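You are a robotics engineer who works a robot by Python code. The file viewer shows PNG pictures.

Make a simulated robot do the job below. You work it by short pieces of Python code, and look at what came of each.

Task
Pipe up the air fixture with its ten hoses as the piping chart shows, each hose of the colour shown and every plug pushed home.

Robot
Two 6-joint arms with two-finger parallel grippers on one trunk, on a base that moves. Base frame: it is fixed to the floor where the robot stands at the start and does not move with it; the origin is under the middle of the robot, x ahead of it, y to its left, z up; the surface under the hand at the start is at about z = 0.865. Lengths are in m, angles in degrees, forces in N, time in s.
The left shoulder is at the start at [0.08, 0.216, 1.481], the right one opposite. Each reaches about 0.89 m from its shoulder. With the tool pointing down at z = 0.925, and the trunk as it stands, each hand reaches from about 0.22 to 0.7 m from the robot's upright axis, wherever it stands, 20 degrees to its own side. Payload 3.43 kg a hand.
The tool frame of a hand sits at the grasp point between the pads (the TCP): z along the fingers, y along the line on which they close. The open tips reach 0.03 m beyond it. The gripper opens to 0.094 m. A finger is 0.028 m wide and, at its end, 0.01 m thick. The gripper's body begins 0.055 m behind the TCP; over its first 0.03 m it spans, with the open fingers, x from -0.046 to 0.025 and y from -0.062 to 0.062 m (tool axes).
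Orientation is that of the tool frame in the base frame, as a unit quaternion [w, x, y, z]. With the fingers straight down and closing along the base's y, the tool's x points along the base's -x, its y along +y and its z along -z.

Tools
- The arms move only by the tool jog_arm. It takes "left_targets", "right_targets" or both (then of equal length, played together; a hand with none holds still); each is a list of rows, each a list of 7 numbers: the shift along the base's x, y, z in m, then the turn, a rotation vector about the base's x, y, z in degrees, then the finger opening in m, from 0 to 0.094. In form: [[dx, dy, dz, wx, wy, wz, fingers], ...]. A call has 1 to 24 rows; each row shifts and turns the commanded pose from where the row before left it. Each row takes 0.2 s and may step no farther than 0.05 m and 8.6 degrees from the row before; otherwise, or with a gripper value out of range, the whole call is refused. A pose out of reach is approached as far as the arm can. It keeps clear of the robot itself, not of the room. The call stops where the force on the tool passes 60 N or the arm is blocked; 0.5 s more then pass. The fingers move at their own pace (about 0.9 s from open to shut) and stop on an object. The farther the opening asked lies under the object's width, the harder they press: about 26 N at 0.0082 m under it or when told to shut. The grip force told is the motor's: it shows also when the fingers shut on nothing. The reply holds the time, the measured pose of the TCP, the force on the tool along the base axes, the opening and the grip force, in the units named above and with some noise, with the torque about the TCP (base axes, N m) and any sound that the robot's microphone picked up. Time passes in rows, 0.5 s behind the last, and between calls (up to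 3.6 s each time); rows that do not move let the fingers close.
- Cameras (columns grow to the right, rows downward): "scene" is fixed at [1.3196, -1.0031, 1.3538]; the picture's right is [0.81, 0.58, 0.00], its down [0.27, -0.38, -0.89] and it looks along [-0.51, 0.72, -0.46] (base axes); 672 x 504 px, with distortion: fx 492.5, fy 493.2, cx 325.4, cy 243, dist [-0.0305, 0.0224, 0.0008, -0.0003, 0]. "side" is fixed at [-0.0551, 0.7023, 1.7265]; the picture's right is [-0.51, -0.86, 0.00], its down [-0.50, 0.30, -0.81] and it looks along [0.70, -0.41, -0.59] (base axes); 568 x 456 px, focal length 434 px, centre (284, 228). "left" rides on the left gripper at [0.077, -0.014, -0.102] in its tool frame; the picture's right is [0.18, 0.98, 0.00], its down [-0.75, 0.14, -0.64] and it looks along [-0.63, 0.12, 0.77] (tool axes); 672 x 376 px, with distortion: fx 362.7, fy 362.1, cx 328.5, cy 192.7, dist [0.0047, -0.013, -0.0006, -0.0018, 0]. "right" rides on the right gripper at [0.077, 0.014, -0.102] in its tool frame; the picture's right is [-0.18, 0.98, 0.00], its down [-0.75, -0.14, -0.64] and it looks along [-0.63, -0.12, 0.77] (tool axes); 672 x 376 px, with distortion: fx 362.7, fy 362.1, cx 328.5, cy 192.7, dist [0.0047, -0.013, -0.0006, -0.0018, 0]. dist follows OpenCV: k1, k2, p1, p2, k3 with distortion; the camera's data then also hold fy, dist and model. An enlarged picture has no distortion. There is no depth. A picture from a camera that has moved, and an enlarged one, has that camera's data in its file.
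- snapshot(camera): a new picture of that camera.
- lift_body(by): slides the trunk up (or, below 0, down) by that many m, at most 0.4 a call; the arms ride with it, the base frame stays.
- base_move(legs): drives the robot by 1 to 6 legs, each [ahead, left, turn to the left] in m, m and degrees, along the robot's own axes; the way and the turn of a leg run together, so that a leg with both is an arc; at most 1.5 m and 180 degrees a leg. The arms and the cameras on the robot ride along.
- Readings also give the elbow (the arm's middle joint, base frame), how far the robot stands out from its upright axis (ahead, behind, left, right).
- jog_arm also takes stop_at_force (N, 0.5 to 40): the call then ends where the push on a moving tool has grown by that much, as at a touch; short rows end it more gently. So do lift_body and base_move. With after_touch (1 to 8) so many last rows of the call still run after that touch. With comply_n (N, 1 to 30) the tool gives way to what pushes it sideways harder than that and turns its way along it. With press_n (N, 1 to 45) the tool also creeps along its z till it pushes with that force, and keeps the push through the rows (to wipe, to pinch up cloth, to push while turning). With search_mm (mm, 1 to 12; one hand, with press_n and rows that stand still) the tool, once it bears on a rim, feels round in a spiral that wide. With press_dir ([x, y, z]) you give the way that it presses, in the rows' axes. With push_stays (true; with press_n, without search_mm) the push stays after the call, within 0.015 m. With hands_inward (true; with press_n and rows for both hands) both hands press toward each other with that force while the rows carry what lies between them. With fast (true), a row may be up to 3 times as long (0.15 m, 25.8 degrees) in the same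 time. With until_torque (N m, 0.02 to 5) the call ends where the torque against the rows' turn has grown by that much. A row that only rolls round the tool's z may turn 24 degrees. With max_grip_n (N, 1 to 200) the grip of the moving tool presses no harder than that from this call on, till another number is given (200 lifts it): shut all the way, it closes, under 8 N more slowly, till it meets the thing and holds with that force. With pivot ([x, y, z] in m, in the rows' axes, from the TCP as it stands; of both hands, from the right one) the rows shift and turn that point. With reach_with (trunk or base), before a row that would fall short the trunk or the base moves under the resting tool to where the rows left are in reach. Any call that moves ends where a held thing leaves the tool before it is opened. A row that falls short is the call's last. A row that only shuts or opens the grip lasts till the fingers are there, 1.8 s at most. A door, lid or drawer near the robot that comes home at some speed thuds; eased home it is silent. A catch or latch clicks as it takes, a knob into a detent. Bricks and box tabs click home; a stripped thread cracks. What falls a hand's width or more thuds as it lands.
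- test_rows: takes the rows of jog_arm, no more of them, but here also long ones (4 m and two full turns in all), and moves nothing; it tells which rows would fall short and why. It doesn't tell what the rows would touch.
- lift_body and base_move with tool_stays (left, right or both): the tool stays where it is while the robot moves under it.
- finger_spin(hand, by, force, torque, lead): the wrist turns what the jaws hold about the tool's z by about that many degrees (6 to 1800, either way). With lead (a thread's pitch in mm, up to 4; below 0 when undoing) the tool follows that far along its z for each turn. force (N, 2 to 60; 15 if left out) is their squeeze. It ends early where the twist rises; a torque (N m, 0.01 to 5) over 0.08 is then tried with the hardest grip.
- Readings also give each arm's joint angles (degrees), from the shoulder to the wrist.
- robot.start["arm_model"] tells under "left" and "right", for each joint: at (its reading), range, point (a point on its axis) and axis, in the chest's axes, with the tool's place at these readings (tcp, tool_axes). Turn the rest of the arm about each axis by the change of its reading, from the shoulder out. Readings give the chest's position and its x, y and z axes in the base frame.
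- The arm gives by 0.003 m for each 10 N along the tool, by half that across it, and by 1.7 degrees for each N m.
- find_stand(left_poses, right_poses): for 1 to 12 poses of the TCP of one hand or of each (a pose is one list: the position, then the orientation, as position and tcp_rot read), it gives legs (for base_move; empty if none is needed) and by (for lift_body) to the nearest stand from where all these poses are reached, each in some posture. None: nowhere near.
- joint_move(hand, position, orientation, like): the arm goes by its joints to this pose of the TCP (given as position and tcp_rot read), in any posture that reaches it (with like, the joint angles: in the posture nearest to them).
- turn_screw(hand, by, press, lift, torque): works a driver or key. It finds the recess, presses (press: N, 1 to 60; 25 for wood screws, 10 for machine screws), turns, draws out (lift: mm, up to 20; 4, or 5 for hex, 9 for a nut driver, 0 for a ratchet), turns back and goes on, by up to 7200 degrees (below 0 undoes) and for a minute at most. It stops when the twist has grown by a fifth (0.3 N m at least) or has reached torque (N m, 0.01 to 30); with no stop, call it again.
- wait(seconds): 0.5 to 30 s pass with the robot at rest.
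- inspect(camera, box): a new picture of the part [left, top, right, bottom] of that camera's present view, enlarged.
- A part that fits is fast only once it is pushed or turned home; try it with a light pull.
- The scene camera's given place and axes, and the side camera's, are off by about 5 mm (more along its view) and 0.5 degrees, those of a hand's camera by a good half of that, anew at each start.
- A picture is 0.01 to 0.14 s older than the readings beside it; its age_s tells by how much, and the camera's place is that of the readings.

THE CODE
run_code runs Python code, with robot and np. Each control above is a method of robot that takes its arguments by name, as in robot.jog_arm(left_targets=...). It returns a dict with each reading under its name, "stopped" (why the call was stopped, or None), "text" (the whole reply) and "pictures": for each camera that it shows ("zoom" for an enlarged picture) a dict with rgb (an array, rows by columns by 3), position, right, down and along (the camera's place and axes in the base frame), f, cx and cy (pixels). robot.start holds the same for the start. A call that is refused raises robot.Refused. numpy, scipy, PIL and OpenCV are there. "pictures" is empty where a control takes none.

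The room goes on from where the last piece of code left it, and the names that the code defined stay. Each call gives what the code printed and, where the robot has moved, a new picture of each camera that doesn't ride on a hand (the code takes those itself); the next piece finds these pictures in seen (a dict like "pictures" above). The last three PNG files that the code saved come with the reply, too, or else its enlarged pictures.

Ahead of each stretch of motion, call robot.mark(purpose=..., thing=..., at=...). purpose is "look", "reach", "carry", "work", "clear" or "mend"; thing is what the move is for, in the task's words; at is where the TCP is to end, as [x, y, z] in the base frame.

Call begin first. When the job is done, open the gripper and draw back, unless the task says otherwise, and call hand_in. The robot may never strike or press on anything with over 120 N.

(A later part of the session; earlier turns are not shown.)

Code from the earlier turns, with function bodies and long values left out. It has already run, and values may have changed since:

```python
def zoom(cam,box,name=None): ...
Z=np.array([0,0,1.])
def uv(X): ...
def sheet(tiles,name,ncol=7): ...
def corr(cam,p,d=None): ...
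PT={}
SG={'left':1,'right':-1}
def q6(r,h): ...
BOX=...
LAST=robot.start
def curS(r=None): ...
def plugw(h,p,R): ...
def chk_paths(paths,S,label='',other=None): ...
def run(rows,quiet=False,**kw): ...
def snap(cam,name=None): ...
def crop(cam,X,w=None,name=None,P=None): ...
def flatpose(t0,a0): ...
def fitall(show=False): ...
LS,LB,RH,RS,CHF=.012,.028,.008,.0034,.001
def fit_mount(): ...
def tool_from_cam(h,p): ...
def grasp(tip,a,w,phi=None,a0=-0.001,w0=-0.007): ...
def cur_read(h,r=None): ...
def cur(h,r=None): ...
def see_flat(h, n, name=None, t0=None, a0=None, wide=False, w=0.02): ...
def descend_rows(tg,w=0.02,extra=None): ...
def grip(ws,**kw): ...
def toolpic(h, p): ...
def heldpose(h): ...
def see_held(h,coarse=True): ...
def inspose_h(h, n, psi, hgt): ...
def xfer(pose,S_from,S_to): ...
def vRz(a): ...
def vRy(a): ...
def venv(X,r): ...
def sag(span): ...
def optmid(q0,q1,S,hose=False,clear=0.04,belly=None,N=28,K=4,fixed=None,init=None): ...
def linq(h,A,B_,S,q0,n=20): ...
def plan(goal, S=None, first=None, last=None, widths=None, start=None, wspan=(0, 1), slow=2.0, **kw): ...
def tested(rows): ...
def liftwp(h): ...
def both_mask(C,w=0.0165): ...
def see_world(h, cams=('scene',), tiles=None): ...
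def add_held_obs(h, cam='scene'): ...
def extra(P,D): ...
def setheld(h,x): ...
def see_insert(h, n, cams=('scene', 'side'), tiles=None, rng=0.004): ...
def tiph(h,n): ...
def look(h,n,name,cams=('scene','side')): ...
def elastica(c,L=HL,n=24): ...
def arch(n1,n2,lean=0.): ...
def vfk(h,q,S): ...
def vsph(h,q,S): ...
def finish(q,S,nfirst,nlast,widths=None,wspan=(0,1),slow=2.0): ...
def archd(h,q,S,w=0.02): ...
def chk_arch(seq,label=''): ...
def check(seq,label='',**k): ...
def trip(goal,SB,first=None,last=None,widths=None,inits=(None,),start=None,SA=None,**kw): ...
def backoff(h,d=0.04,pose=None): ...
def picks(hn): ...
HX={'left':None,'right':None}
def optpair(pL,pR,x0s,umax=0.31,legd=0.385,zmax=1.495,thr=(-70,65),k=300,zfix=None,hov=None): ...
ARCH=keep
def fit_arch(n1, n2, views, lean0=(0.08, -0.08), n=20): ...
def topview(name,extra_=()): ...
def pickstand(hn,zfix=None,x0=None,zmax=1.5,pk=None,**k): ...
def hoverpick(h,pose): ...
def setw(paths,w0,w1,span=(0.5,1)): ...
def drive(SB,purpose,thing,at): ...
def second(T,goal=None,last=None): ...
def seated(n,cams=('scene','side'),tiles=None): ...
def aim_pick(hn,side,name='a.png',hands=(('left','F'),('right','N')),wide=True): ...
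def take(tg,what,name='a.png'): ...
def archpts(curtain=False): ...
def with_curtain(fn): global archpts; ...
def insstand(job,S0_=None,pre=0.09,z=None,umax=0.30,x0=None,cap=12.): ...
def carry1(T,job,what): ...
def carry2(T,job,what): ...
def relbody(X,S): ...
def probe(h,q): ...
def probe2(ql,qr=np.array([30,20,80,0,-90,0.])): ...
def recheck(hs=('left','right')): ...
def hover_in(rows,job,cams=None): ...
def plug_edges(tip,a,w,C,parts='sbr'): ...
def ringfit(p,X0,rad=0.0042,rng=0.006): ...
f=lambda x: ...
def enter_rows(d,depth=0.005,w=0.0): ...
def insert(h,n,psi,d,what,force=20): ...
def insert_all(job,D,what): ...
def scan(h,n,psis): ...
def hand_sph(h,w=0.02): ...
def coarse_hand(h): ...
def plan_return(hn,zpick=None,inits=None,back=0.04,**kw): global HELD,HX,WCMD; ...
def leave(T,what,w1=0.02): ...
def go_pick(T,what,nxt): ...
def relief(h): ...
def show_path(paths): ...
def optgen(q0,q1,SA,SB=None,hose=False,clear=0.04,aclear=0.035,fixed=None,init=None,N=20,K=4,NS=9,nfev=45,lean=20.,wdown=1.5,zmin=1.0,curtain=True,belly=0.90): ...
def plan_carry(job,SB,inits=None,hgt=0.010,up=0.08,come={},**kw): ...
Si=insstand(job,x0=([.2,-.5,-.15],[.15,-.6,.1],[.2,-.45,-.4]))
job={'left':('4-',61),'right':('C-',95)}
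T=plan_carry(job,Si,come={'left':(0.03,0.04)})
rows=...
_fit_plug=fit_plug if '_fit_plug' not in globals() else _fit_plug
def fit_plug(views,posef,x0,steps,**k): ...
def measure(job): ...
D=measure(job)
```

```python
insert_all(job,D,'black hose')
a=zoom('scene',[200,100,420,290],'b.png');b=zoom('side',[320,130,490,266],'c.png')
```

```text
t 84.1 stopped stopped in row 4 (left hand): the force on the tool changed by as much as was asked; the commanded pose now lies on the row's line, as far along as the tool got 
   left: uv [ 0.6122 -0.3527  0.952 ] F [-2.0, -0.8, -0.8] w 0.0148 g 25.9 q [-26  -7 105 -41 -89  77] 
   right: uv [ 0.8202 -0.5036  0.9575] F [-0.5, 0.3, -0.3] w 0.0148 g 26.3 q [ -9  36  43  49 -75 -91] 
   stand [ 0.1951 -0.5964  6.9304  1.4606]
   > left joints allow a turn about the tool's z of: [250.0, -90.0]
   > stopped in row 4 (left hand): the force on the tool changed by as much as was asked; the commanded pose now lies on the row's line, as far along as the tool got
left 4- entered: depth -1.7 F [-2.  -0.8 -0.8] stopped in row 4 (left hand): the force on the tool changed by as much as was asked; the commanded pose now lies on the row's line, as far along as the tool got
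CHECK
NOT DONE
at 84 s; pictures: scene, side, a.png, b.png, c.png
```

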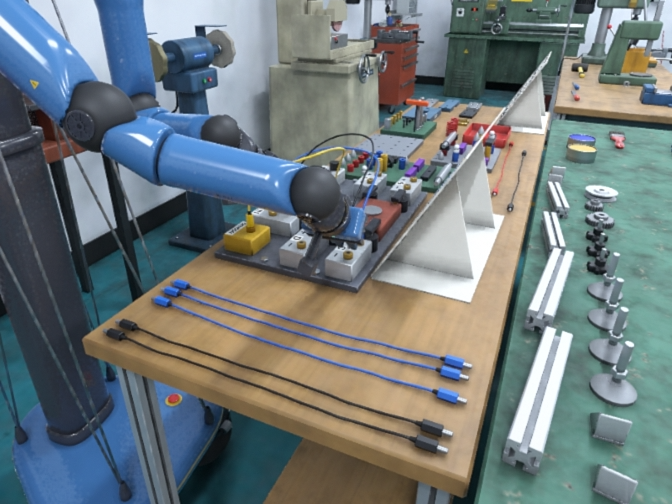

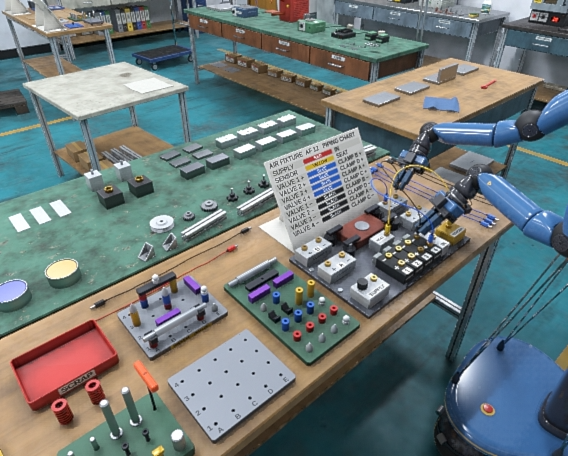

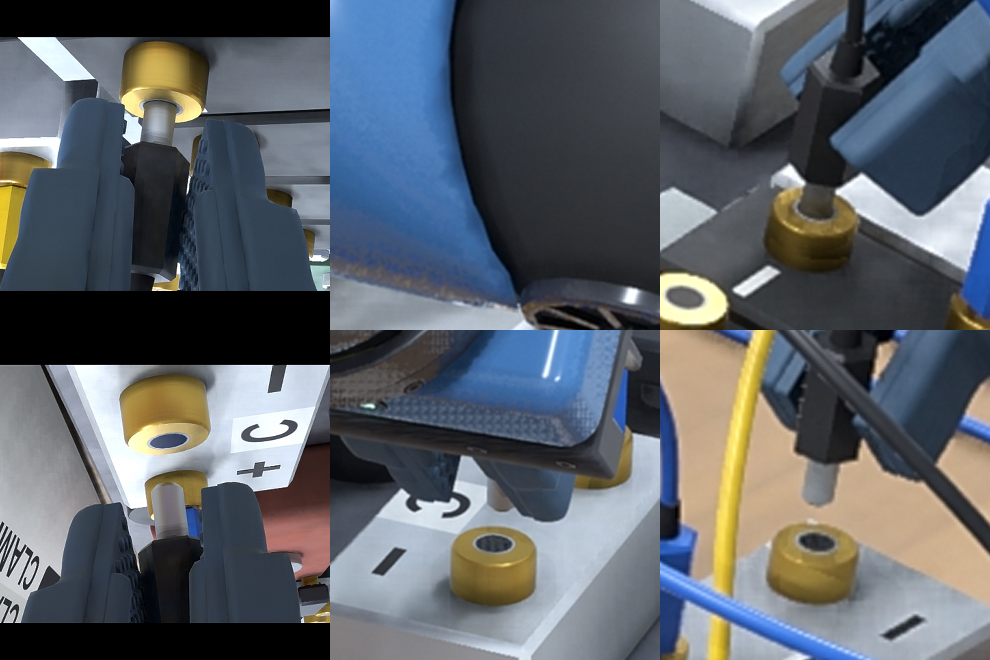

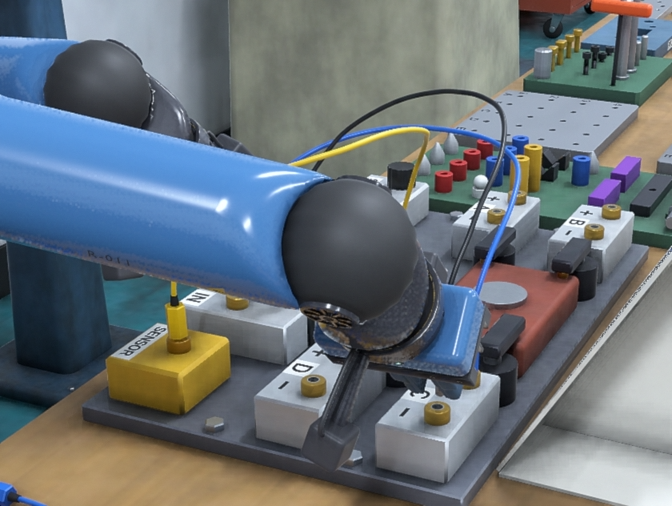

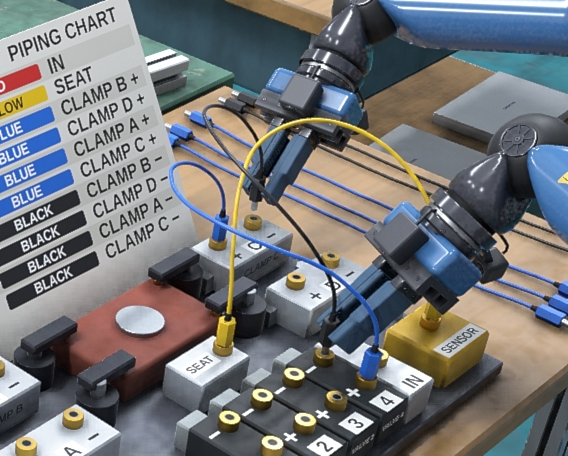

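```python
def press(h,n,force=20,rows_=7,**k):
    z0=cur(h)[0][2];r=run({h:[[0,0,0,0,0,0,0.0]]*rows_},press_n=force,press_dir=[0,0,-1],quiet=True,**k)
    print(h,n,'pressed: sank',round((cur(h)[0][2]-z0)*1000,1),'F',r[h+'_contact_force'],[l for l in r['text'].split('\n') if 'heard' in l],r['stopped'])
    return 'snap' in r['text']
ok=press('left','4-')
if ok:
    d=see_insert('right','C-');ok=insert('right','C-',95,d,'black hose')
sheet(sum([look(h,n,None) for h,(n,ps) in job.items()],[]),'a.png',3);print(ok)
a=zoom('scene',[200,100,420,290],'b.png');b=zoom('side',[320,130,490,266],'c.png')
```

```text
left 4- pressed: sank -11.1 F [-4.4, 1.3, 16.0] ['heard: snap'] None
right C- right: ring 0.85 [-1.4 -2.4] plug 22 [0.2 0.2] ok | scene: ring 0.94 [0. 0.] plug 10 [-3.4  1.2] NO | side: ring 0.96 [0. 0.] plug 24 [-1.9 -0.4] ok 
   tip-socket (u,v,z) mm [ 0.42 -0.19 11.55] sd [0.19 0.53 0.37] by readings [-1.2 -1.4 11.2] resid 0.5
right C- entered: depth -2.6 F [0.1 2.4 3.3] None
right C- pressed: depth -8.6 F [-4.5, -1.3, 19.7] [] None
False
at 89 s; pictures: scene, side, a.png, b.png, c.png
```

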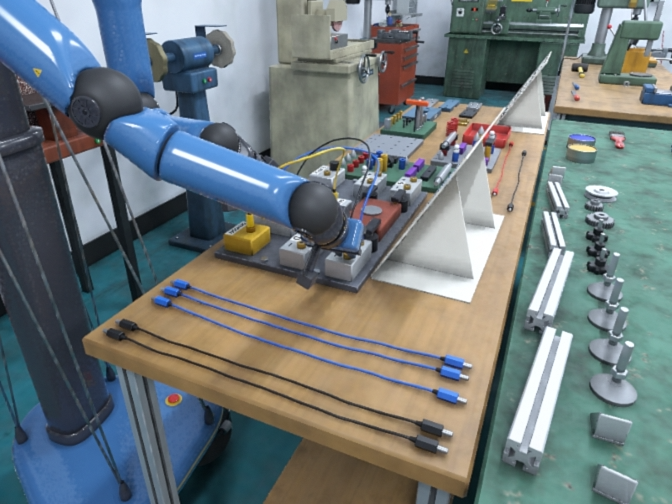

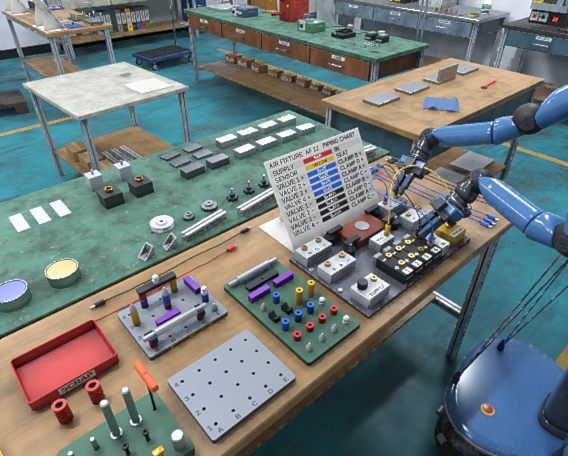

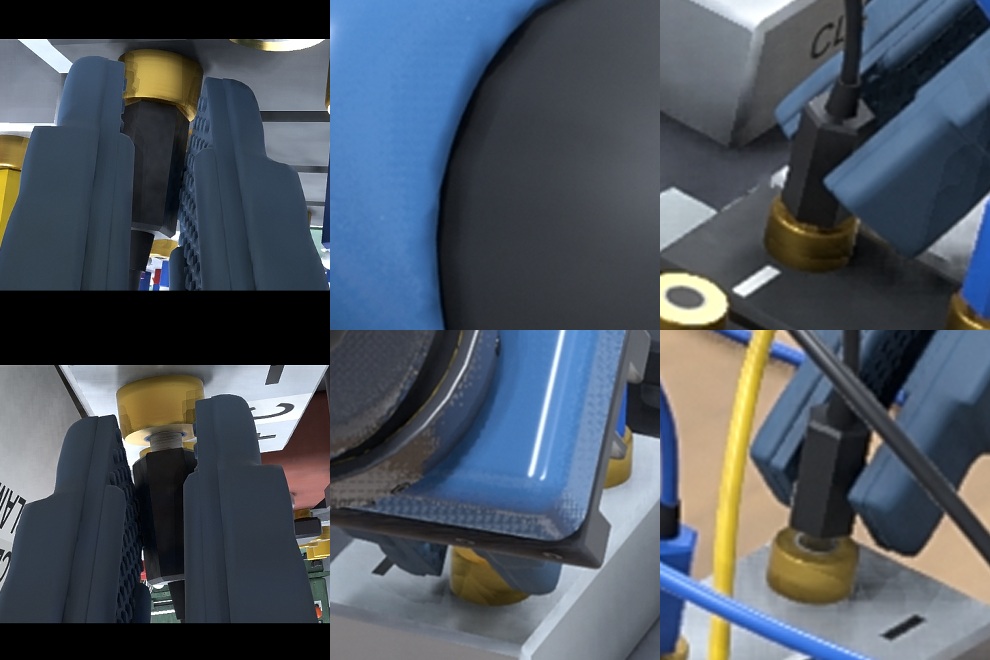

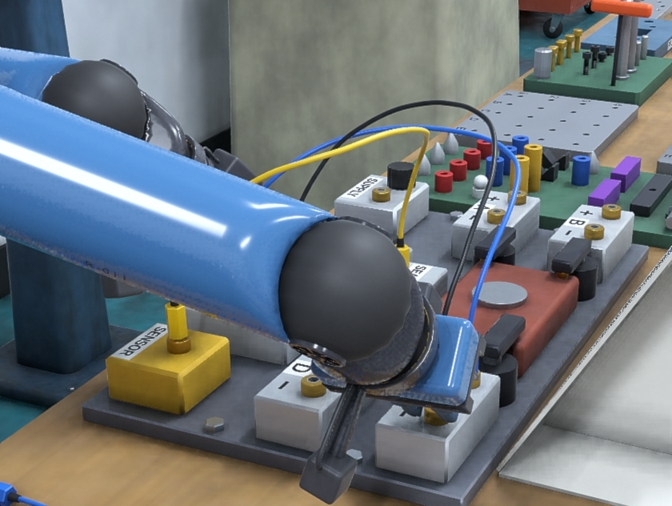

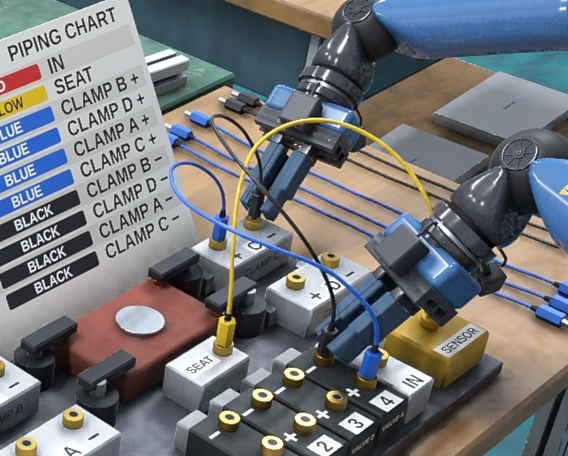

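```python
for h in SG: t,a_=plugw(h,*cur(h));print(h,'axis',uv(a_),'tip',tiph(h,job[h][0]),LAST[h+'_contact_force'],LAST[h+'_wrist_torque'],q6(LAST,h))
print(curS(),LAST['chest axes'])
sheet(recheck(),'a.png',2)
crop('side',PT['C-']+Z*0.015,48,'b.png');
```

```text
left axis [ 0.0163  0.013  -0.9998] tip [  3.1118  -3.6864 -11.1131] [-0.2, 2.4, 13.6] [0.25, -0.03, 0.05] [-25.9  -6.8 101.6 -42.5 -86.6  79.7]
right axis [ 0.0082  0.0221 -0.9997] tip [-1.485  -1.0641 -8.461 ] [-4.5, -1.3, 19.7] [0.4, 0.21, 0.04] [ -8.3  40.4  30.9  51.9 -70.1 -98.2]
(np.float64(0.3013), np.float64(-0.5505), np.float64(17.650372401872207), np.float64(1.4595)) [[0.9529, 0.3032, 0.0038], [-0.3032, 0.9529, 0.0002], [-0.0036, -0.0014, 1.0]]
left held: along 0.0 w 1.2 y -0.2 mm pitch 2.3 yaw -0.2 roll 0 score 17.5
right held: along -1.6 w -0.8 y -0.0 mm pitch 0.1 yaw -0.3 roll -0 score 16.5
at 89 s; pictures: a.png, b.png
```

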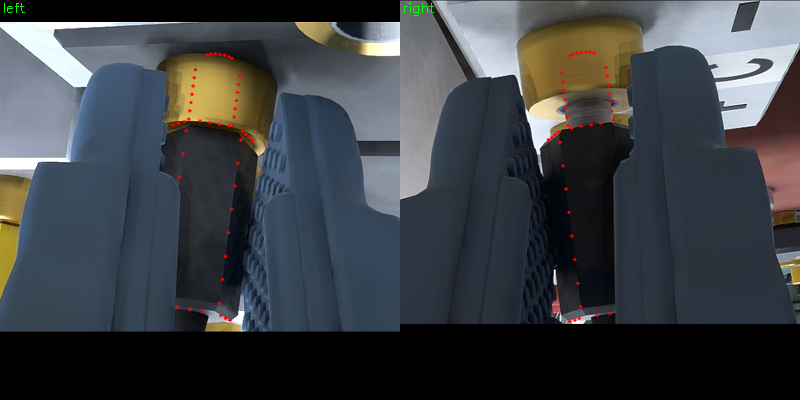

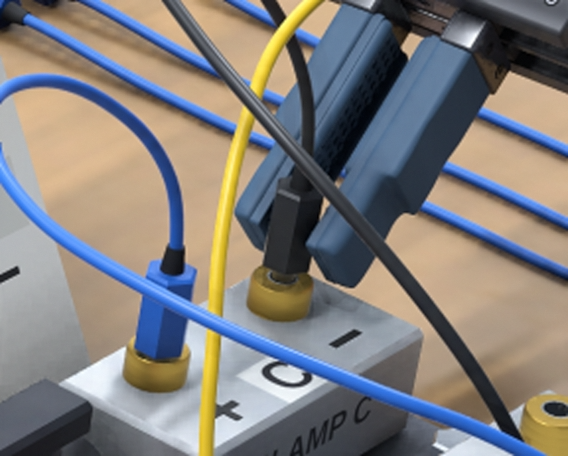

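```python
z0=cur('right')[0][2]
r=run({'right':[[-0.001,-0.0003,0,0,0,0,0.0]]+[[0,0,0,0,0,0,0.0]]*5},press_n=26,press_dir=[0,0,-1]);print((cur('right')[0][2]-z0)*1000)
look('right','C-','a.png');
a=zoom('scene',[200,100,420,290],'b.png');b=zoom('side',[320,130,490,266],'c.png')
```

```text
t 90.1 stopped None 
   left: uv [ 0.6113 -0.3538  0.9389] F [1.8, 4.0, 12.0] w 0.0148 g 25.9 q [-26  -7 102 -42 -86  80] 
   right: uv [ 0.8177 -0.5038  0.9404] F [-5.5, -1.8, 25.7] w 0.0148 g 26.4 q [ -8  40  31  52 -70 -99] 
   stand [ 0.1919 -0.5977  6.9304  1.4613]
   > right joints allow a turn about the tool's z of: [270.0, -70.0]
0.013525991647833635
at 90 s; pictures: scene, side, a.png, b.png, c.png
```

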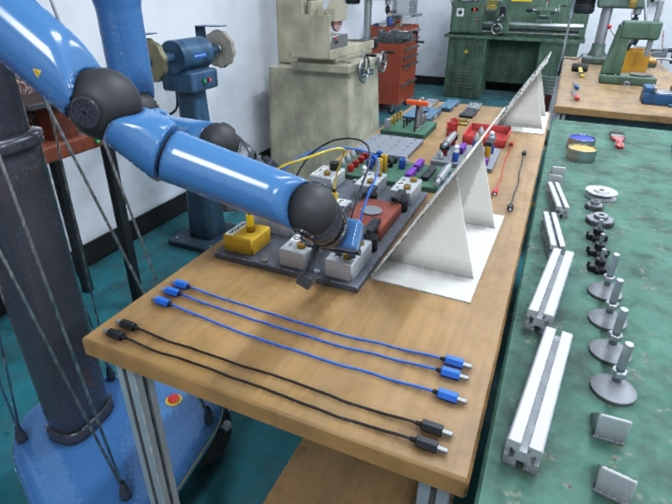

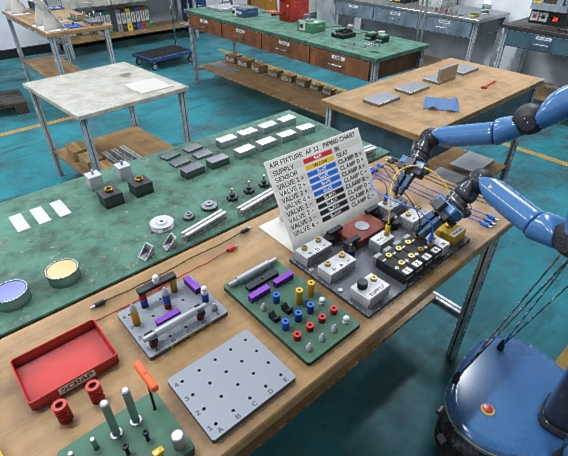

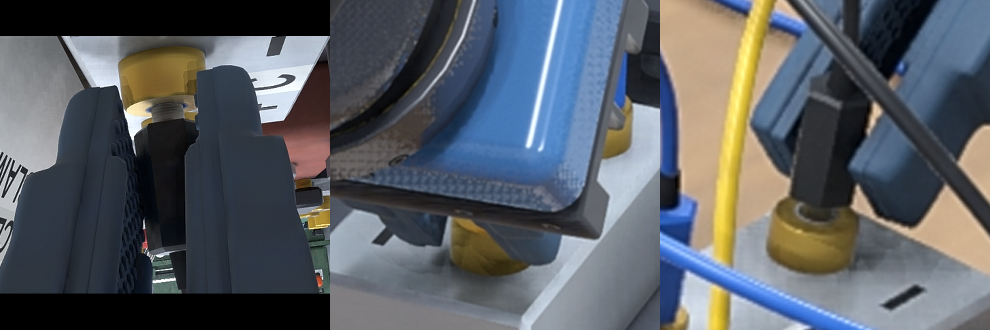

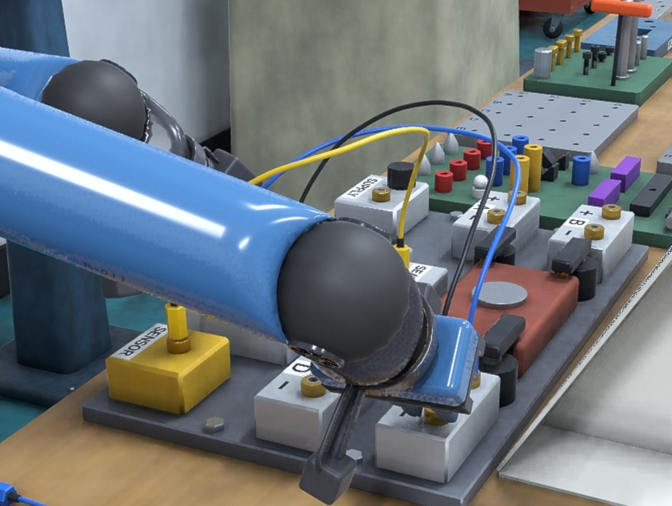

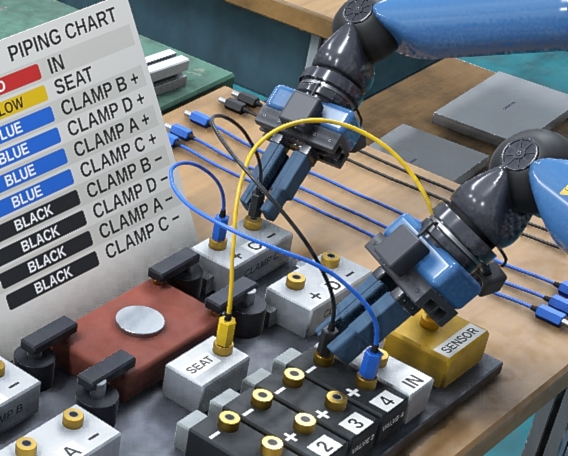

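```python
print(LAST['right_wrist_torque'],LAST['right_contact_force'])
robot.mark(purpose='mend',thing='black hose plug into C-',at=[float(a) for a in cur('right')[0]])
r=run({'right':[[0,0,0,0,0,0,0.0]]*5},press_n=2,press_dir=[0,0,-1]);print(r['text'].split('right_mean')[1][:40],tiph('right','C-'))
look('right','C-','a.png');
```

```text
[0.46, 0.18, 0.09] [-5.5, -1.8, 25.7]
  t 91.2 stopped None 
   left: uv [ 0.6117 -0.3538  0.939 ] F [-5.4, 0.8, 16.5] w 0.0148 g 25.9 q [-26  -7 102 -42 -87  80] 
   right: uv [ 0.8175 -0.5032  0.9408] F [3.1, 2.6, 0.9] w 0.0148 g 26.2 q [ -9  38  35  50 -71 -95] 
   stand [ 0.1947 -0.5966  6.9304  1.4607]
   > right joints allow a turn about the tool's z of: [260.0, -70.0]
 force: [0.73, 1.22, 6.26]
right_wrist_t [-1.1601  0.5286 -8.3827]
at 91 s; pictures: scene, side, a.png
```

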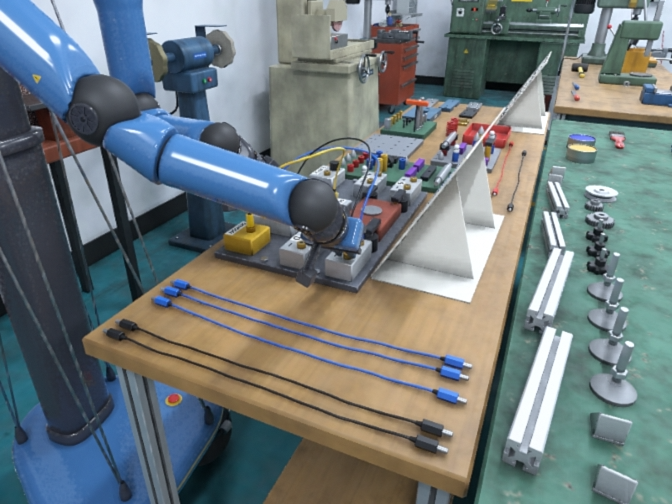

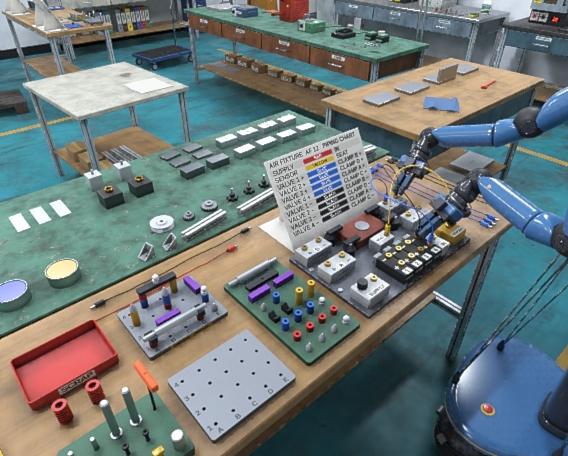

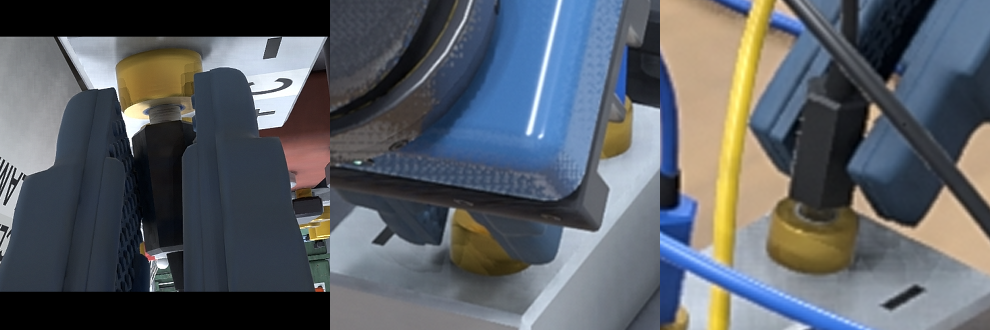

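```python
r=run({'right':[[0,0,0,0,0,0,0.021],[0.0005,0.0004,0.0055,0,0,0,0.021],[0,0,0,0,0,0,0.021],[0,0,0,0,0,0,0.0]]})
x=HX['right'].copy();x[0]+=0.0055;setheld('right',x)
robot.mark(purpose='work',thing='black hose plug into C-',at=[float(a) for a in cur('right')[0]-Z*0.0035])
ok=press('right','C-',20,6)
look('right','C-','a.png');
a=zoom('scene',[200,100,420,290],'b.png');b=zoom('side',[320,130,490,266],'c.png')
```

```text
t 93.6 stopped None 
   left: uv [ 0.6116 -0.3538  0.939 ] F [-2.3, 1.2, 15.3] w 0.0148 g 26.3 q [-26  -7 102 -42 -87  80] 
   right: uv [ 0.8184 -0.5051  0.942 ] F [-1.5, 0.5, 4.7] w 0.0149 g 26.3 q [ -8  38  36  50 -72 -95] 
   stand [ 0.1937 -0.5974  6.9304  1.4611]
   > right joints allow a turn about the tool's z of: [260.0, -70.0]
right C- pressed: sank -4.3 F [-6.7, -2.6, 20.7] ['heard: snap'] None
at 95 s; pictures: scene, side, a.png, b.png, c.png
```

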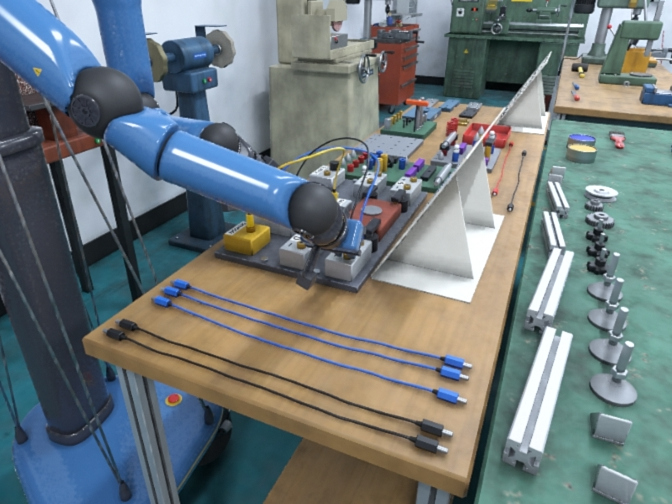

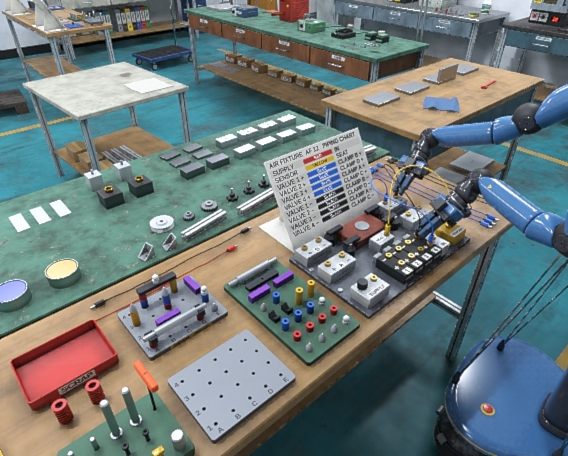

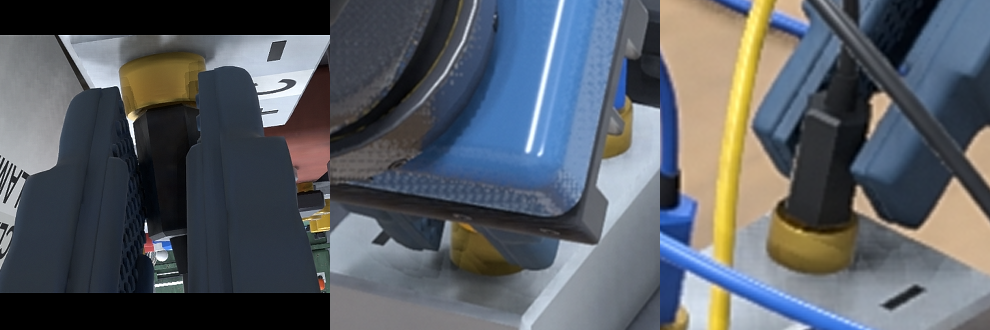

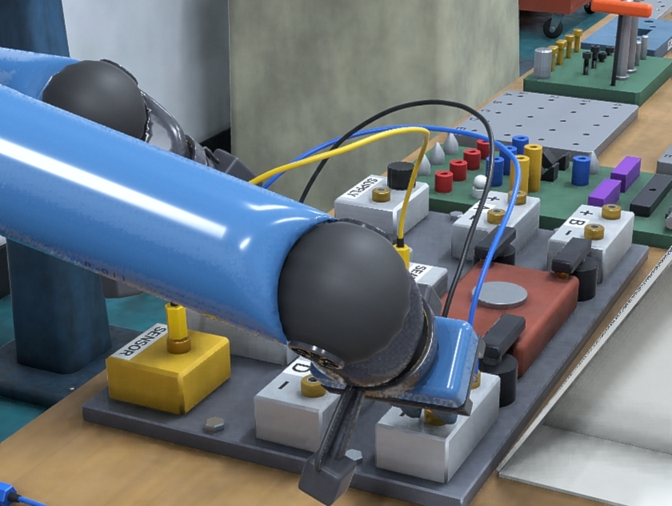

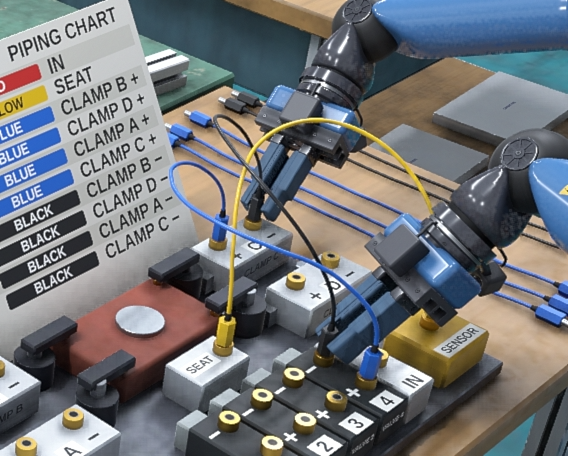

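```python
def grasp(tip,a,w,phi=None,a0=None,w0=-0.007):
    f=np.radians(phi);a=np.array(a,float);a/=np.linalg.norm(a);w=np.array(w,float);w=w-a*(w@a);w/=np.linalg.norm(w)
    if a0 is None: a0=0.0155-0.028*np.sin(f)
    z=np.cos(f)*a-np.sin(f)*w;x=np.sin(f)*a+np.cos(f)*w;R=np.array([x,np.cross(z,x),z]).T
    corner=tip-a*(LS+LB/2)+a*a0+w*w0
    return corner-R@[-0.014,0,0.03],R
ARCH['k1']=fit_arch('4-','C-',[(corr('scene',a),[(305,195),(325,158),(355,127),(395,106),(435,100),(470,108),(490,135),(492,165),(480,210),(462,265),(447,310)]),(corr('side',b),[(330,310),(320,275),(300,240),(270,198),(240,165),(218,135),(216,118),(232,118),(250,138),(259,165)])],lean0=(0.08,))
topview('a.png')
scan('left','2+',range(-60,31,15));scan('right','D+',range(60,121,15))
T=plan_return('b2',back=0.06)
```

```text
4- C- cost 27.2 [[0.623, -0.33, 0.949], [0.631, -0.318, 0.993], [0.653, -0.304, 1.032], [0.688, -0.299, 1.062], [0.732, -0.305, 1.079], [0.773, -0.326, 1.083], [0.804, -0.36, 1.076], [0.82, -0.401, 1.059], [0.823, -0.439, 1.032], [0.819, -0.465, 0.994], [0.815, -0.477, 0.949]]
left 2+ -60 {} front 0.052
left 2+ -45 {} front 0.058
left 2+ -30 {} front 0.058
left 2+ -15 {} front 0.061
left 2+ 0 {} front 0.065
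left 2+ 15 {} front 0.061
left 2+ 30 {} front 0.058
right D+ 60 {'y': 0.005} front 0.052
right D+ 75 {'y': 0.025} front 0.052
right D+ 90 {'y': 0.036} CD 0.052
right D+ 105 {'k1': 0.032} CD 0.052
right D+ 120 {'k1': 0.012} CD 0.052
stand [  0.292  -0.356 -49.757   1.46 ] margin 6.5
cost 4.06
arms 1 left arm 0.029 front@0.0; left fing -0.002 front@0.0; left body 0.101 @0.0; left marg 8.002 @0.86; right arm 0.062 lanes@0.0; right fing -0.002 CD@0.0; right body 0.108 @1.0; right marg 9.592 @1.0 | hands 0.137@0.24 | span 0.232..0.282
   arches  left y 0.001@0.06; left b1 0.015@0.0; left k1 -0.000@0.0; right k1 0.001@0.0
left [[0.626, -0.334, 0.9], [0.61, -0.362, 0.934], [0.622, -0.361, 0.983], [0.64, -0.339, 1.032], [0.659, -0.305, 1.073], [0.682, -0.262, 1.101], [0.712, -0.217, 1.115]] axis [-0.26  0.75 -0.61]
right [[0.813, -0.478, 0.9], [0.816, -0.514, 0.931], [0.801, -0.525, 0.943], [0.781, -0.527, 0.948], [0.76, -0.526, 0.952], [0.743, -0.521, 0.953], [0.729, -0.512, 0.953]] axis [-0.39 -0.55 -0.73]
drive left arm 0.148 front@0.71; left fing 0.102 chart@0.75; left body 0.108 @0.79; left marg 8.148 @0.0; right arm 0.125 CD@0.0; right fing 0.051 CD@0.0; right body 0.108 @0.12; right marg 9.592 @0.0 | hands 0.191@0.0 | span 0.282..0.282
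   arches  all over 0.03
  leg [  0.004   0.271 -56.682] umax 0.292 leg dist 0.394
arms 2 left arm 0.048 lanes@1.0; left fing 0.011 lanes@1.0; left body 0.108 @0.0; left marg 8.148 @0.0; right arm 0.055 lanes@1.0; right fing 0.011 lanes@1.0; right body 0.098 @1.0; right marg 2.611 @1.0 | hands 0.012@1.0 | span 0.282..0.444
   arches  left y 0.011@1.0
left [[0.895, -0.581, 1.115], [0.935, -0.591, 1.098], [0.976, -0.601, 1.076], [1.013, -0.612, 1.047], [1.051, -0.621, 0.998], [1.076, -0.624, 0.937], [1.078, -0.63, 0.882]] axis [ 1.   -0.01 -0.  ]
right [[0.658, -0.758, 0.953], [0.661, -0.745, 0.947], [0.66, -0.731, 0.944], [0.652, -0.716, 0.942], [0.63, -0.694, 0.931], [0.589, -0.665, 0.907], [0.54, -0.631, 0.882]] axis [-1. -0.  0.]
rows 17 14
at 95 s; pictures: a.png
```

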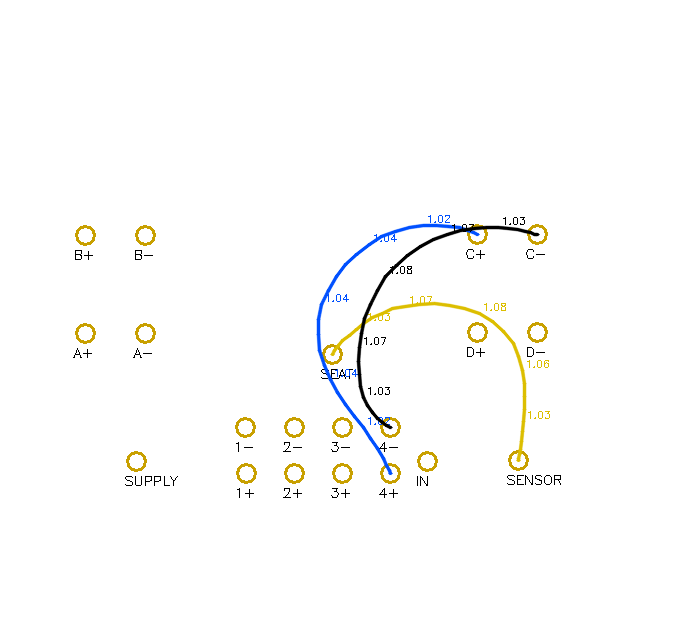

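```python
def chk_arch(seq,label=''):
    o={}
    for i,(S,qs,ws) in enumerate(seq):
        s=i/(len(seq)-1);ph='start' if s<0.2 else ('end' if s>0.8 else 'mid')
        for h,q in qs.items():
            for k,v in archd(h,q,S,ws[h]).items():
                if (h,ph) not in o or v<o[h,ph][0]: o[h,ph]=(v,k,round(s,2))
    print('   arches',label,'; '.join(f'{h} {v[1]} {v[0]:.3f}@{v[2]}' for (h,k),v in o.items() if v[0]<0.03) or 'all over 0.03')
chk_paths(T['A'],curS())
if go_pick(T,'black hose','blue hose'):
    tg=aim_pick('b2',0.0012)
    for h in SG: print(h,'to go',np.round(uv(tg[h][0]-cur(h)[0])*1000,1))
    tl=[];seated('4-',('side',),tl);seated('C-',('side',),tl);sheet(tl,'b.png',2);zoom('side',[320,130,490,266],'c.png')
```

```text
left arm 0.029 front@0.0; left fing -0.002 front@0.0; left body 0.101 @0.0; left marg 8.002 @0.86; right arm 0.062 lanes@0.0; right fing -0.002 CD@0.0; right body 0.108 @1.0; right marg 9.592 @1.0 | hands 0.137@0.24 | span 0.232..0.282
   arches  left k1 -0.000@0.0; right k1 0.001@0.0; left y 0.005@0.2
rows 17 every row is in reach
preload [[1.4, 2.7, 12.7], [-6.7, -2.6, 20.7]]
forces [-1.1, 0.2, 0.2] [0.0, -0.3, 0.7] [] {'left': array([-2.2,  1.8, -3.8]), 'right': array([ 1.6,  0.9, -2.2])}
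drive left arm 0.146 front@0.71; left fing 0.100 chart@0.75; left body 0.108 @0.54; left marg 8.400 @0.0; right arm 0.122 CD@0.0; right fing 0.048 CD@0.0; right body 0.107 @0.83; right marg 9.400 @0.0 | hands 0.188@0.25 | span 0.285..0.285
   arches  all over 0.03
  leg [  0.002   0.27  -56.687] umax 0.292 leg dist 0.392
landed [  0.295  -0.355 -49.697   1.461] aim [  0.292  -0.356 -49.757   1.46 ] None []
cost 2.08
arms left arm 0.048 lanes@1.0; left fing 0.011 lanes@1.0; left body 0.108 @0.0; left marg 8.379 @0.0; right arm 0.055 lanes@1.0; right fing 0.011 lanes@1.0; right body 0.098 @1.0; right marg 4.577 @1.0 | hands 0.013@1.0 | span 0.284..0.444
   arches  left y 0.011@1.0
left [[0.898, -0.571, 1.111], [0.946, -0.593, 1.085], [0.991, -0.611, 1.055], [1.033, -0.623, 1.017], [1.064, -0.627, 0.971], [1.08, -0.628, 0.924], [1.078, -0.63, 0.882]] axis [ 1.   -0.01  0.  ]
right [[0.659, -0.752, 0.951], [0.658, -0.746, 0.947], [0.655, -0.738, 0.944], [0.647, -0.726, 0.941], [0.627, -0.706, 0.93], [0.589, -0.673, 0.908], [0.54, -0.631, 0.882]] axis [-1. -0. -0.]
rows 14 every row is in reach
hover None [-0.6, 0.1, -1.0] [0.5, -0.3, 0.3]
left b2F seen off [2.3 0.6 0. ] yaw 0.9 score 22.1
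right b2N seen off [-1.9 -0.3  0. ] yaw -0.5 score 22.4
left to go [  1.4   0.2 -25.3]
right to go [-20.4   1.2 -24.2]
4- gap -0.35 mm, score 23.5
C- gap -1.52 mm, score 20.2
at 106 s; pictures: scene, side, a.png, b.png, c.png
```

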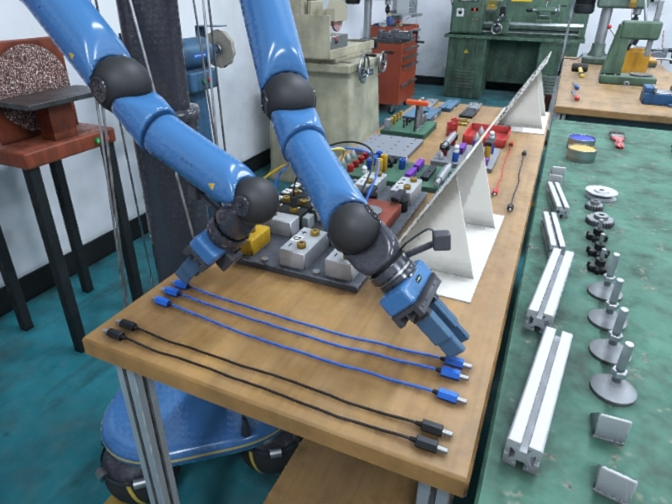

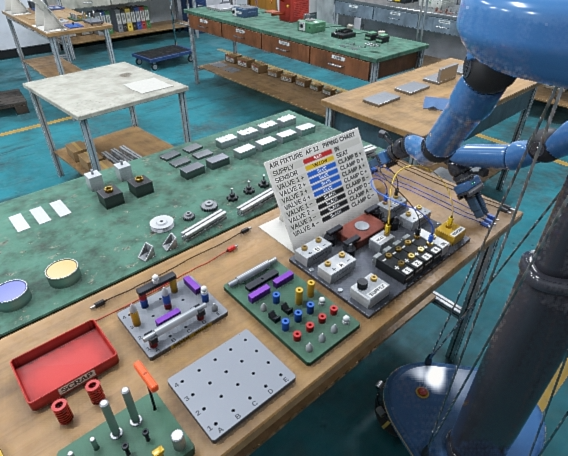

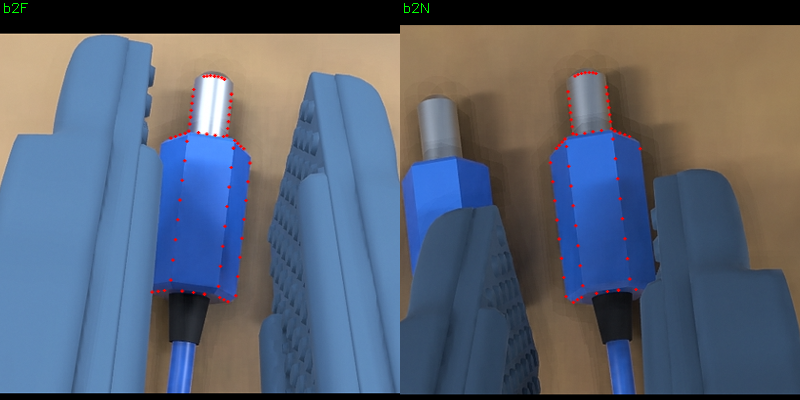

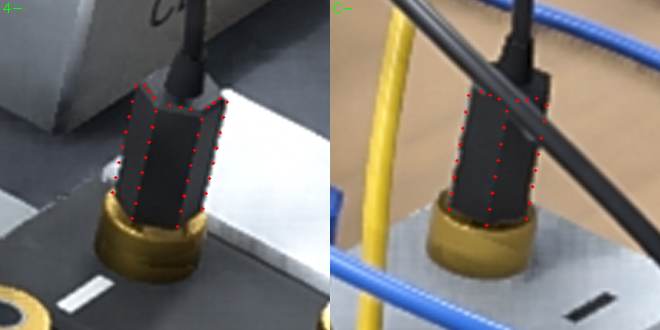

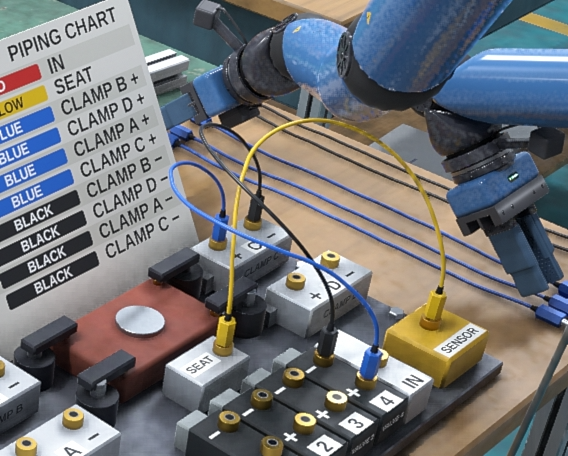

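```python
if take(tg,'blue hose'):
    BOX['lanes']=([.51,-.72,.85],[1.085,-.65,.866])
    job={'left':('2+',-15),'right':('D+',90)};Si=insstand(job)
    T=plan_carry(job,Si,come={'left':(0.015,0.03),'right':(0.03,0.02)})
```

```text
descend left arm 0.024 lanes@1.0; left fing -0.013 lanes@0.98; left body 0.115 @0.0; left marg 4.772 @1.0; right arm 0.031 lanes@1.0; right fing -0.013 lanes@0.98; right body 0.098 @0.0; right marg 3.148 @0.0 | hands 0.016@0.0 | span 0.449..0.471
   arches  left y 0.011@0.0; left y 0.014@0.2; left y 0.024@0.82
rows 6 every row is in reach
down None {'left': array([-1.9,  0.4,  3.4]), 'right': array([-0.2,  0.7,  0.3])} {'left': array([-2.7, -1.6, -0.7]), 'right': array([ 2.8,  0.4, -0.3])}
grip [(0.0148, 26.3, [0.3, 0.0, 3.4]), (0.0144, 26.4, [0.5, -0.4, 0.6])]
left held: along -0.7 w 0.0 y -0.2 mm pitch 1.8 yaw 0.7 roll 1 score 23.1
right held: along 0.6 w -0.4 y -0.2 mm pitch 0.9 yaw 0.2 roll -0 score 23.6
stand [ 0.101 -0.292 -3.363  1.46 ]
   left ('2+', -15) [-23 -16 111  -9 -53  14] m=36 env front 0.059 body 0.100 {}
   right ('D+', 90) [   5   40   34   47  -85 -108] m=12 env CD 0.052 body 0.118 {}
cost 6.46
arms 1 left arm 0.026 lanes@0.0; left fing 0.003 lanes@0.04; left body 0.101 @1.0; left marg 4.836 @0.0; right arm 0.032 lanes@0.0; right fing 0.002 table@0.0; right body 0.098 @0.1; right marg 2.905 @0.16 | hands 0.022@0.14 | span 0.261..0.468
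   arches  left y 0.014@0.14; left y 0.022@0.2
left [[1.079, -0.631, 0.858], [1.082, -0.631, 0.897], [1.071, -0.635, 0.982], [0.997, -0.642, 1.041], [0.878, -0.649, 1.045], [0.74, -0.644, 1.038], [0.591, -0.622, 1.049]] axis [-0.25  0.25 -0.93]
right [[0.517, -0.631, 0.858], [0.536, -0.636, 0.883], [0.58, -0.693, 0.909], [0.609, -0.765, 0.92], [0.615, -0.836, 0.941], [0.601, -0.901, 0.968], [0.571, -0.96, 1.004]] axis [-0.35 -0.21 -0.91]
drive left arm 0.124 front@0.0; left fing 0.134 front@0.38; left body 0.101 @0.08; left marg 8.004 @0.0; right arm 0.187 CD@1.0; right fing 0.089 CD@1.0; right body 0.118 @0.0; right marg 7.998 @0.0 | hands 0.223@0.17 | span 0.320..0.320
   arches  all over 0.03
  leg [-0.207 -0.03  46.281] umax 0.294 leg dist 0.489
arms 2 left arm 0.081 front@1.0; left fing 0.008 front@1.0; left body 0.099 @0.18; left marg 8.004 @0.0; right arm 0.074 CD@1.0; right fing 0.008 CD@1.0; right body 0.117 @1.0; right marg 7.998 @0.0 | hands 0.206@1.0 | span 0.230..0.336
   arches  right y 0.030@0.8; right y 0.021@1.0
left [[0.499, -0.261, 1.049], [0.516, -0.256, 1.027], [0.533, -0.249, 1.002], [0.55, -0.241, 0.976], [0.559, -0.233, 0.958], [0.567, -0.232, 0.943], [0.577, -0.234, 0.923]] axis [-0.  0. -1.]
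right [[0.729, -0.509, 1.004], [0.73, -0.525, 0.991], [0.734, -0.534, 0.975], [0.735, -0.518, 0.958], [0.726, -0.474, 0.947], [0.718, -0.439, 0.937], [0.717, -0.417, 0.923]] axis [-0.  0. -1.]
rows 21 8
at 109 s; pictures: scene, side, a.png
```

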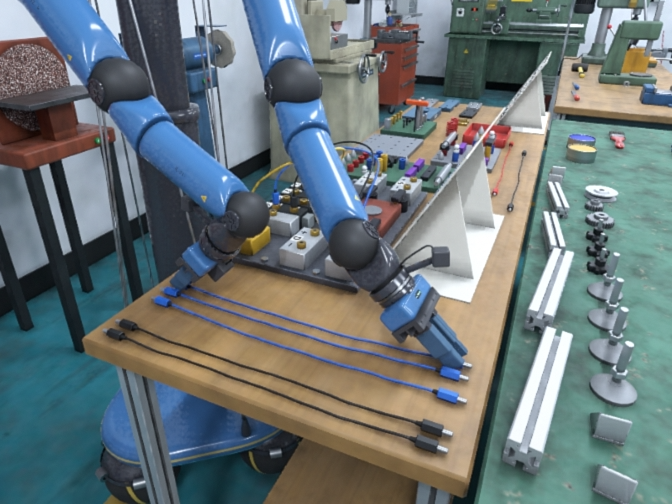

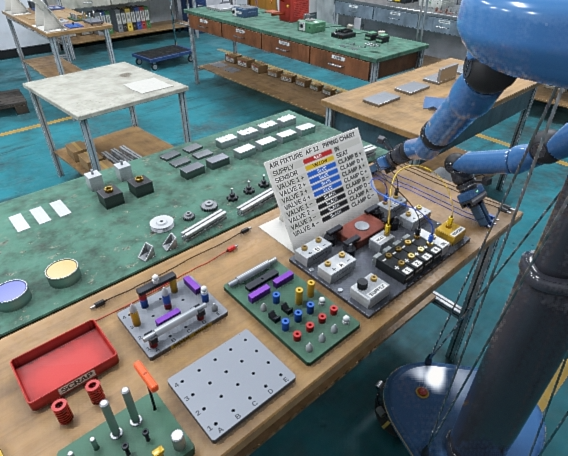

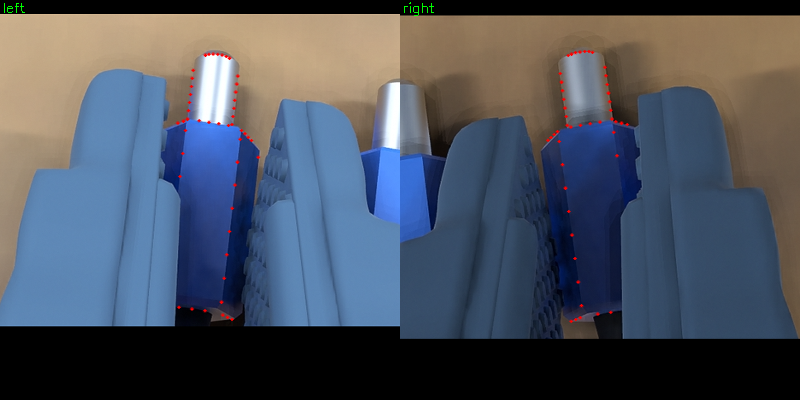

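```python
T=plan_carry(job,Si,come={'left':(0.015,0.03),'right':(0.025,0.025)},zmin=1.06,lean=15)
if carry1(T,job,'blue hose'):
    snap('scene','b.png');carry2(T,job,'blue hose')
    sheet(recheck(),'a.png',2);rows=second(T);zoom('side',[320,100,520,266],'c.png')
```

```text
cost 6.94
arms 1 left arm 0.026 lanes@0.0; left fing 0.003 lanes@0.04; left body 0.102 @1.0; left marg 4.836 @0.0; right arm 0.032 lanes@0.0; right fing 0.002 table@0.0; right body 0.098 @0.1; right marg 2.899 @0.16 | hands 0.022@0.12 | span 0.267..0.468
   arches  left y 0.014@0.14; left y 0.021@0.2
left [[1.079, -0.631, 0.858], [1.081, -0.63, 0.899], [1.061, -0.626, 0.974], [0.986, -0.629, 1.027], [0.875, -0.64, 1.04], [0.745, -0.645, 1.04], [0.599, -0.629, 1.058]] axis [-0.18  0.2  -0.96]
right [[0.517, -0.631, 0.858], [0.537, -0.643, 0.885], [0.573, -0.728, 0.913], [0.601, -0.805, 0.932], [0.615, -0.872, 0.967], [0.619, -0.925, 1.009], [0.615, -0.972, 1.059]] axis [-0.26 -0.25 -0.93]
drive left arm 0.124 front@0.0; left fing 0.144 front@0.38; left body 0.102 @0.12; left marg 7.996 @0.0; right arm 0.189 chart@1.0; right fing 0.144 CD@1.0; right body 0.119 @0.17; right marg 7.997 @0.0 | hands 0.197@0.96 | span 0.323..0.323
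   arches  all over 0.03
  leg [-0.207 -0.03  46.281] umax 0.294 leg dist 0.489
arms 2 left arm 0.081 front@1.0; left fing 0.008 front@1.0; left body 0.100 @1.0; left marg 7.996 @0.0; right arm 0.074 CD@1.0; right fing 0.008 CD@1.0; right body 0.117 @1.0; right marg 7.997 @0.0 | hands 0.197@0.0 | span 0.230..0.323
   arches  right y 0.024@0.8; right y 0.020@0.9
left [[0.509, -0.261, 1.058], [0.519, -0.258, 1.028], [0.534, -0.251, 0.998], [0.551, -0.241, 0.972], [0.559, -0.233, 0.957], [0.567, -0.232, 0.943], [0.577, -0.234, 0.923]] axis [ 0.  0. -1.]
right [[0.769, -0.486, 1.059], [0.743, -0.507, 1.033], [0.722, -0.519, 1.013], [0.713, -0.502, 0.99], [0.715, -0.464, 0.963], [0.717, -0.435, 0.941], [0.717, -0.417, 0.923]] axis [-0. -0. -1.]
rows 21 8
rows 21 every row is in reach
lifted None [(0.0148, [0.4, 0.0, -0.8]), (0.0144, [0.3, 0.6, -0.5])] []
drive left arm 0.126 front@0.0; left fing 0.146 front@0.38; left body 0.102 @0.33; left marg 7.700 @0.0; right arm 0.188 chart@1.0; right fing 0.145 CD@1.0; right body 0.119 @0.08; right marg 8.500 @0.0 | hands 0.197@0.29 | span 0.324..0.324
   arches  all over 0.03
  leg [-0.207 -0.03  46.268] umax 0.294 leg dist 0.488
landed [ 0.099 -0.29  -2.869  1.46 ] aim [ 0.101 -0.292 -3.363  1.46 ] None []
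left held: along -0.8 w 0.0 y -0.1 mm pitch 2.0 yaw 0.1 roll 0 score 21.1
right held: along 0.6 w 0.0 y 0.0 mm pitch 5.5 yaw -0.2 roll -1 score 21.8
cost 0.6
arms left arm 0.081 front@1.0; left fing 0.008 front@1.0; left body 0.101 @1.0; left marg 7.801 @0.0; right arm 0.074 CD@1.0; right fing 0.008 CD@1.0; right body 0.117 @1.0; right marg 8.010 @0.16 | hands 0.195@0.0 | span 0.230..0.323
   arches  right y 0.024@0.8; right y 0.020@0.9
left [[0.506, -0.257, 1.06], [0.524, -0.251, 1.031], [0.54, -0.244, 1.001], [0.553, -0.237, 0.974], [0.56, -0.232, 0.958], [0.567, -0.232, 0.943], [0.577, -0.234, 0.923]] axis [-0.  0. -1.]
right [[0.768, -0.479, 1.058], [0.749, -0.5, 1.04], [0.731, -0.513, 1.02], [0.716, -0.5, 0.992], [0.715, -0.464, 0.963], [0.717, -0.435, 0.941], [0.717, -0.417, 0.923]] axis [-0. -0. -1.]
rows 8 every row is in reach
at 116 s; pictures: scene, side, b.png, a.png, c.png
```

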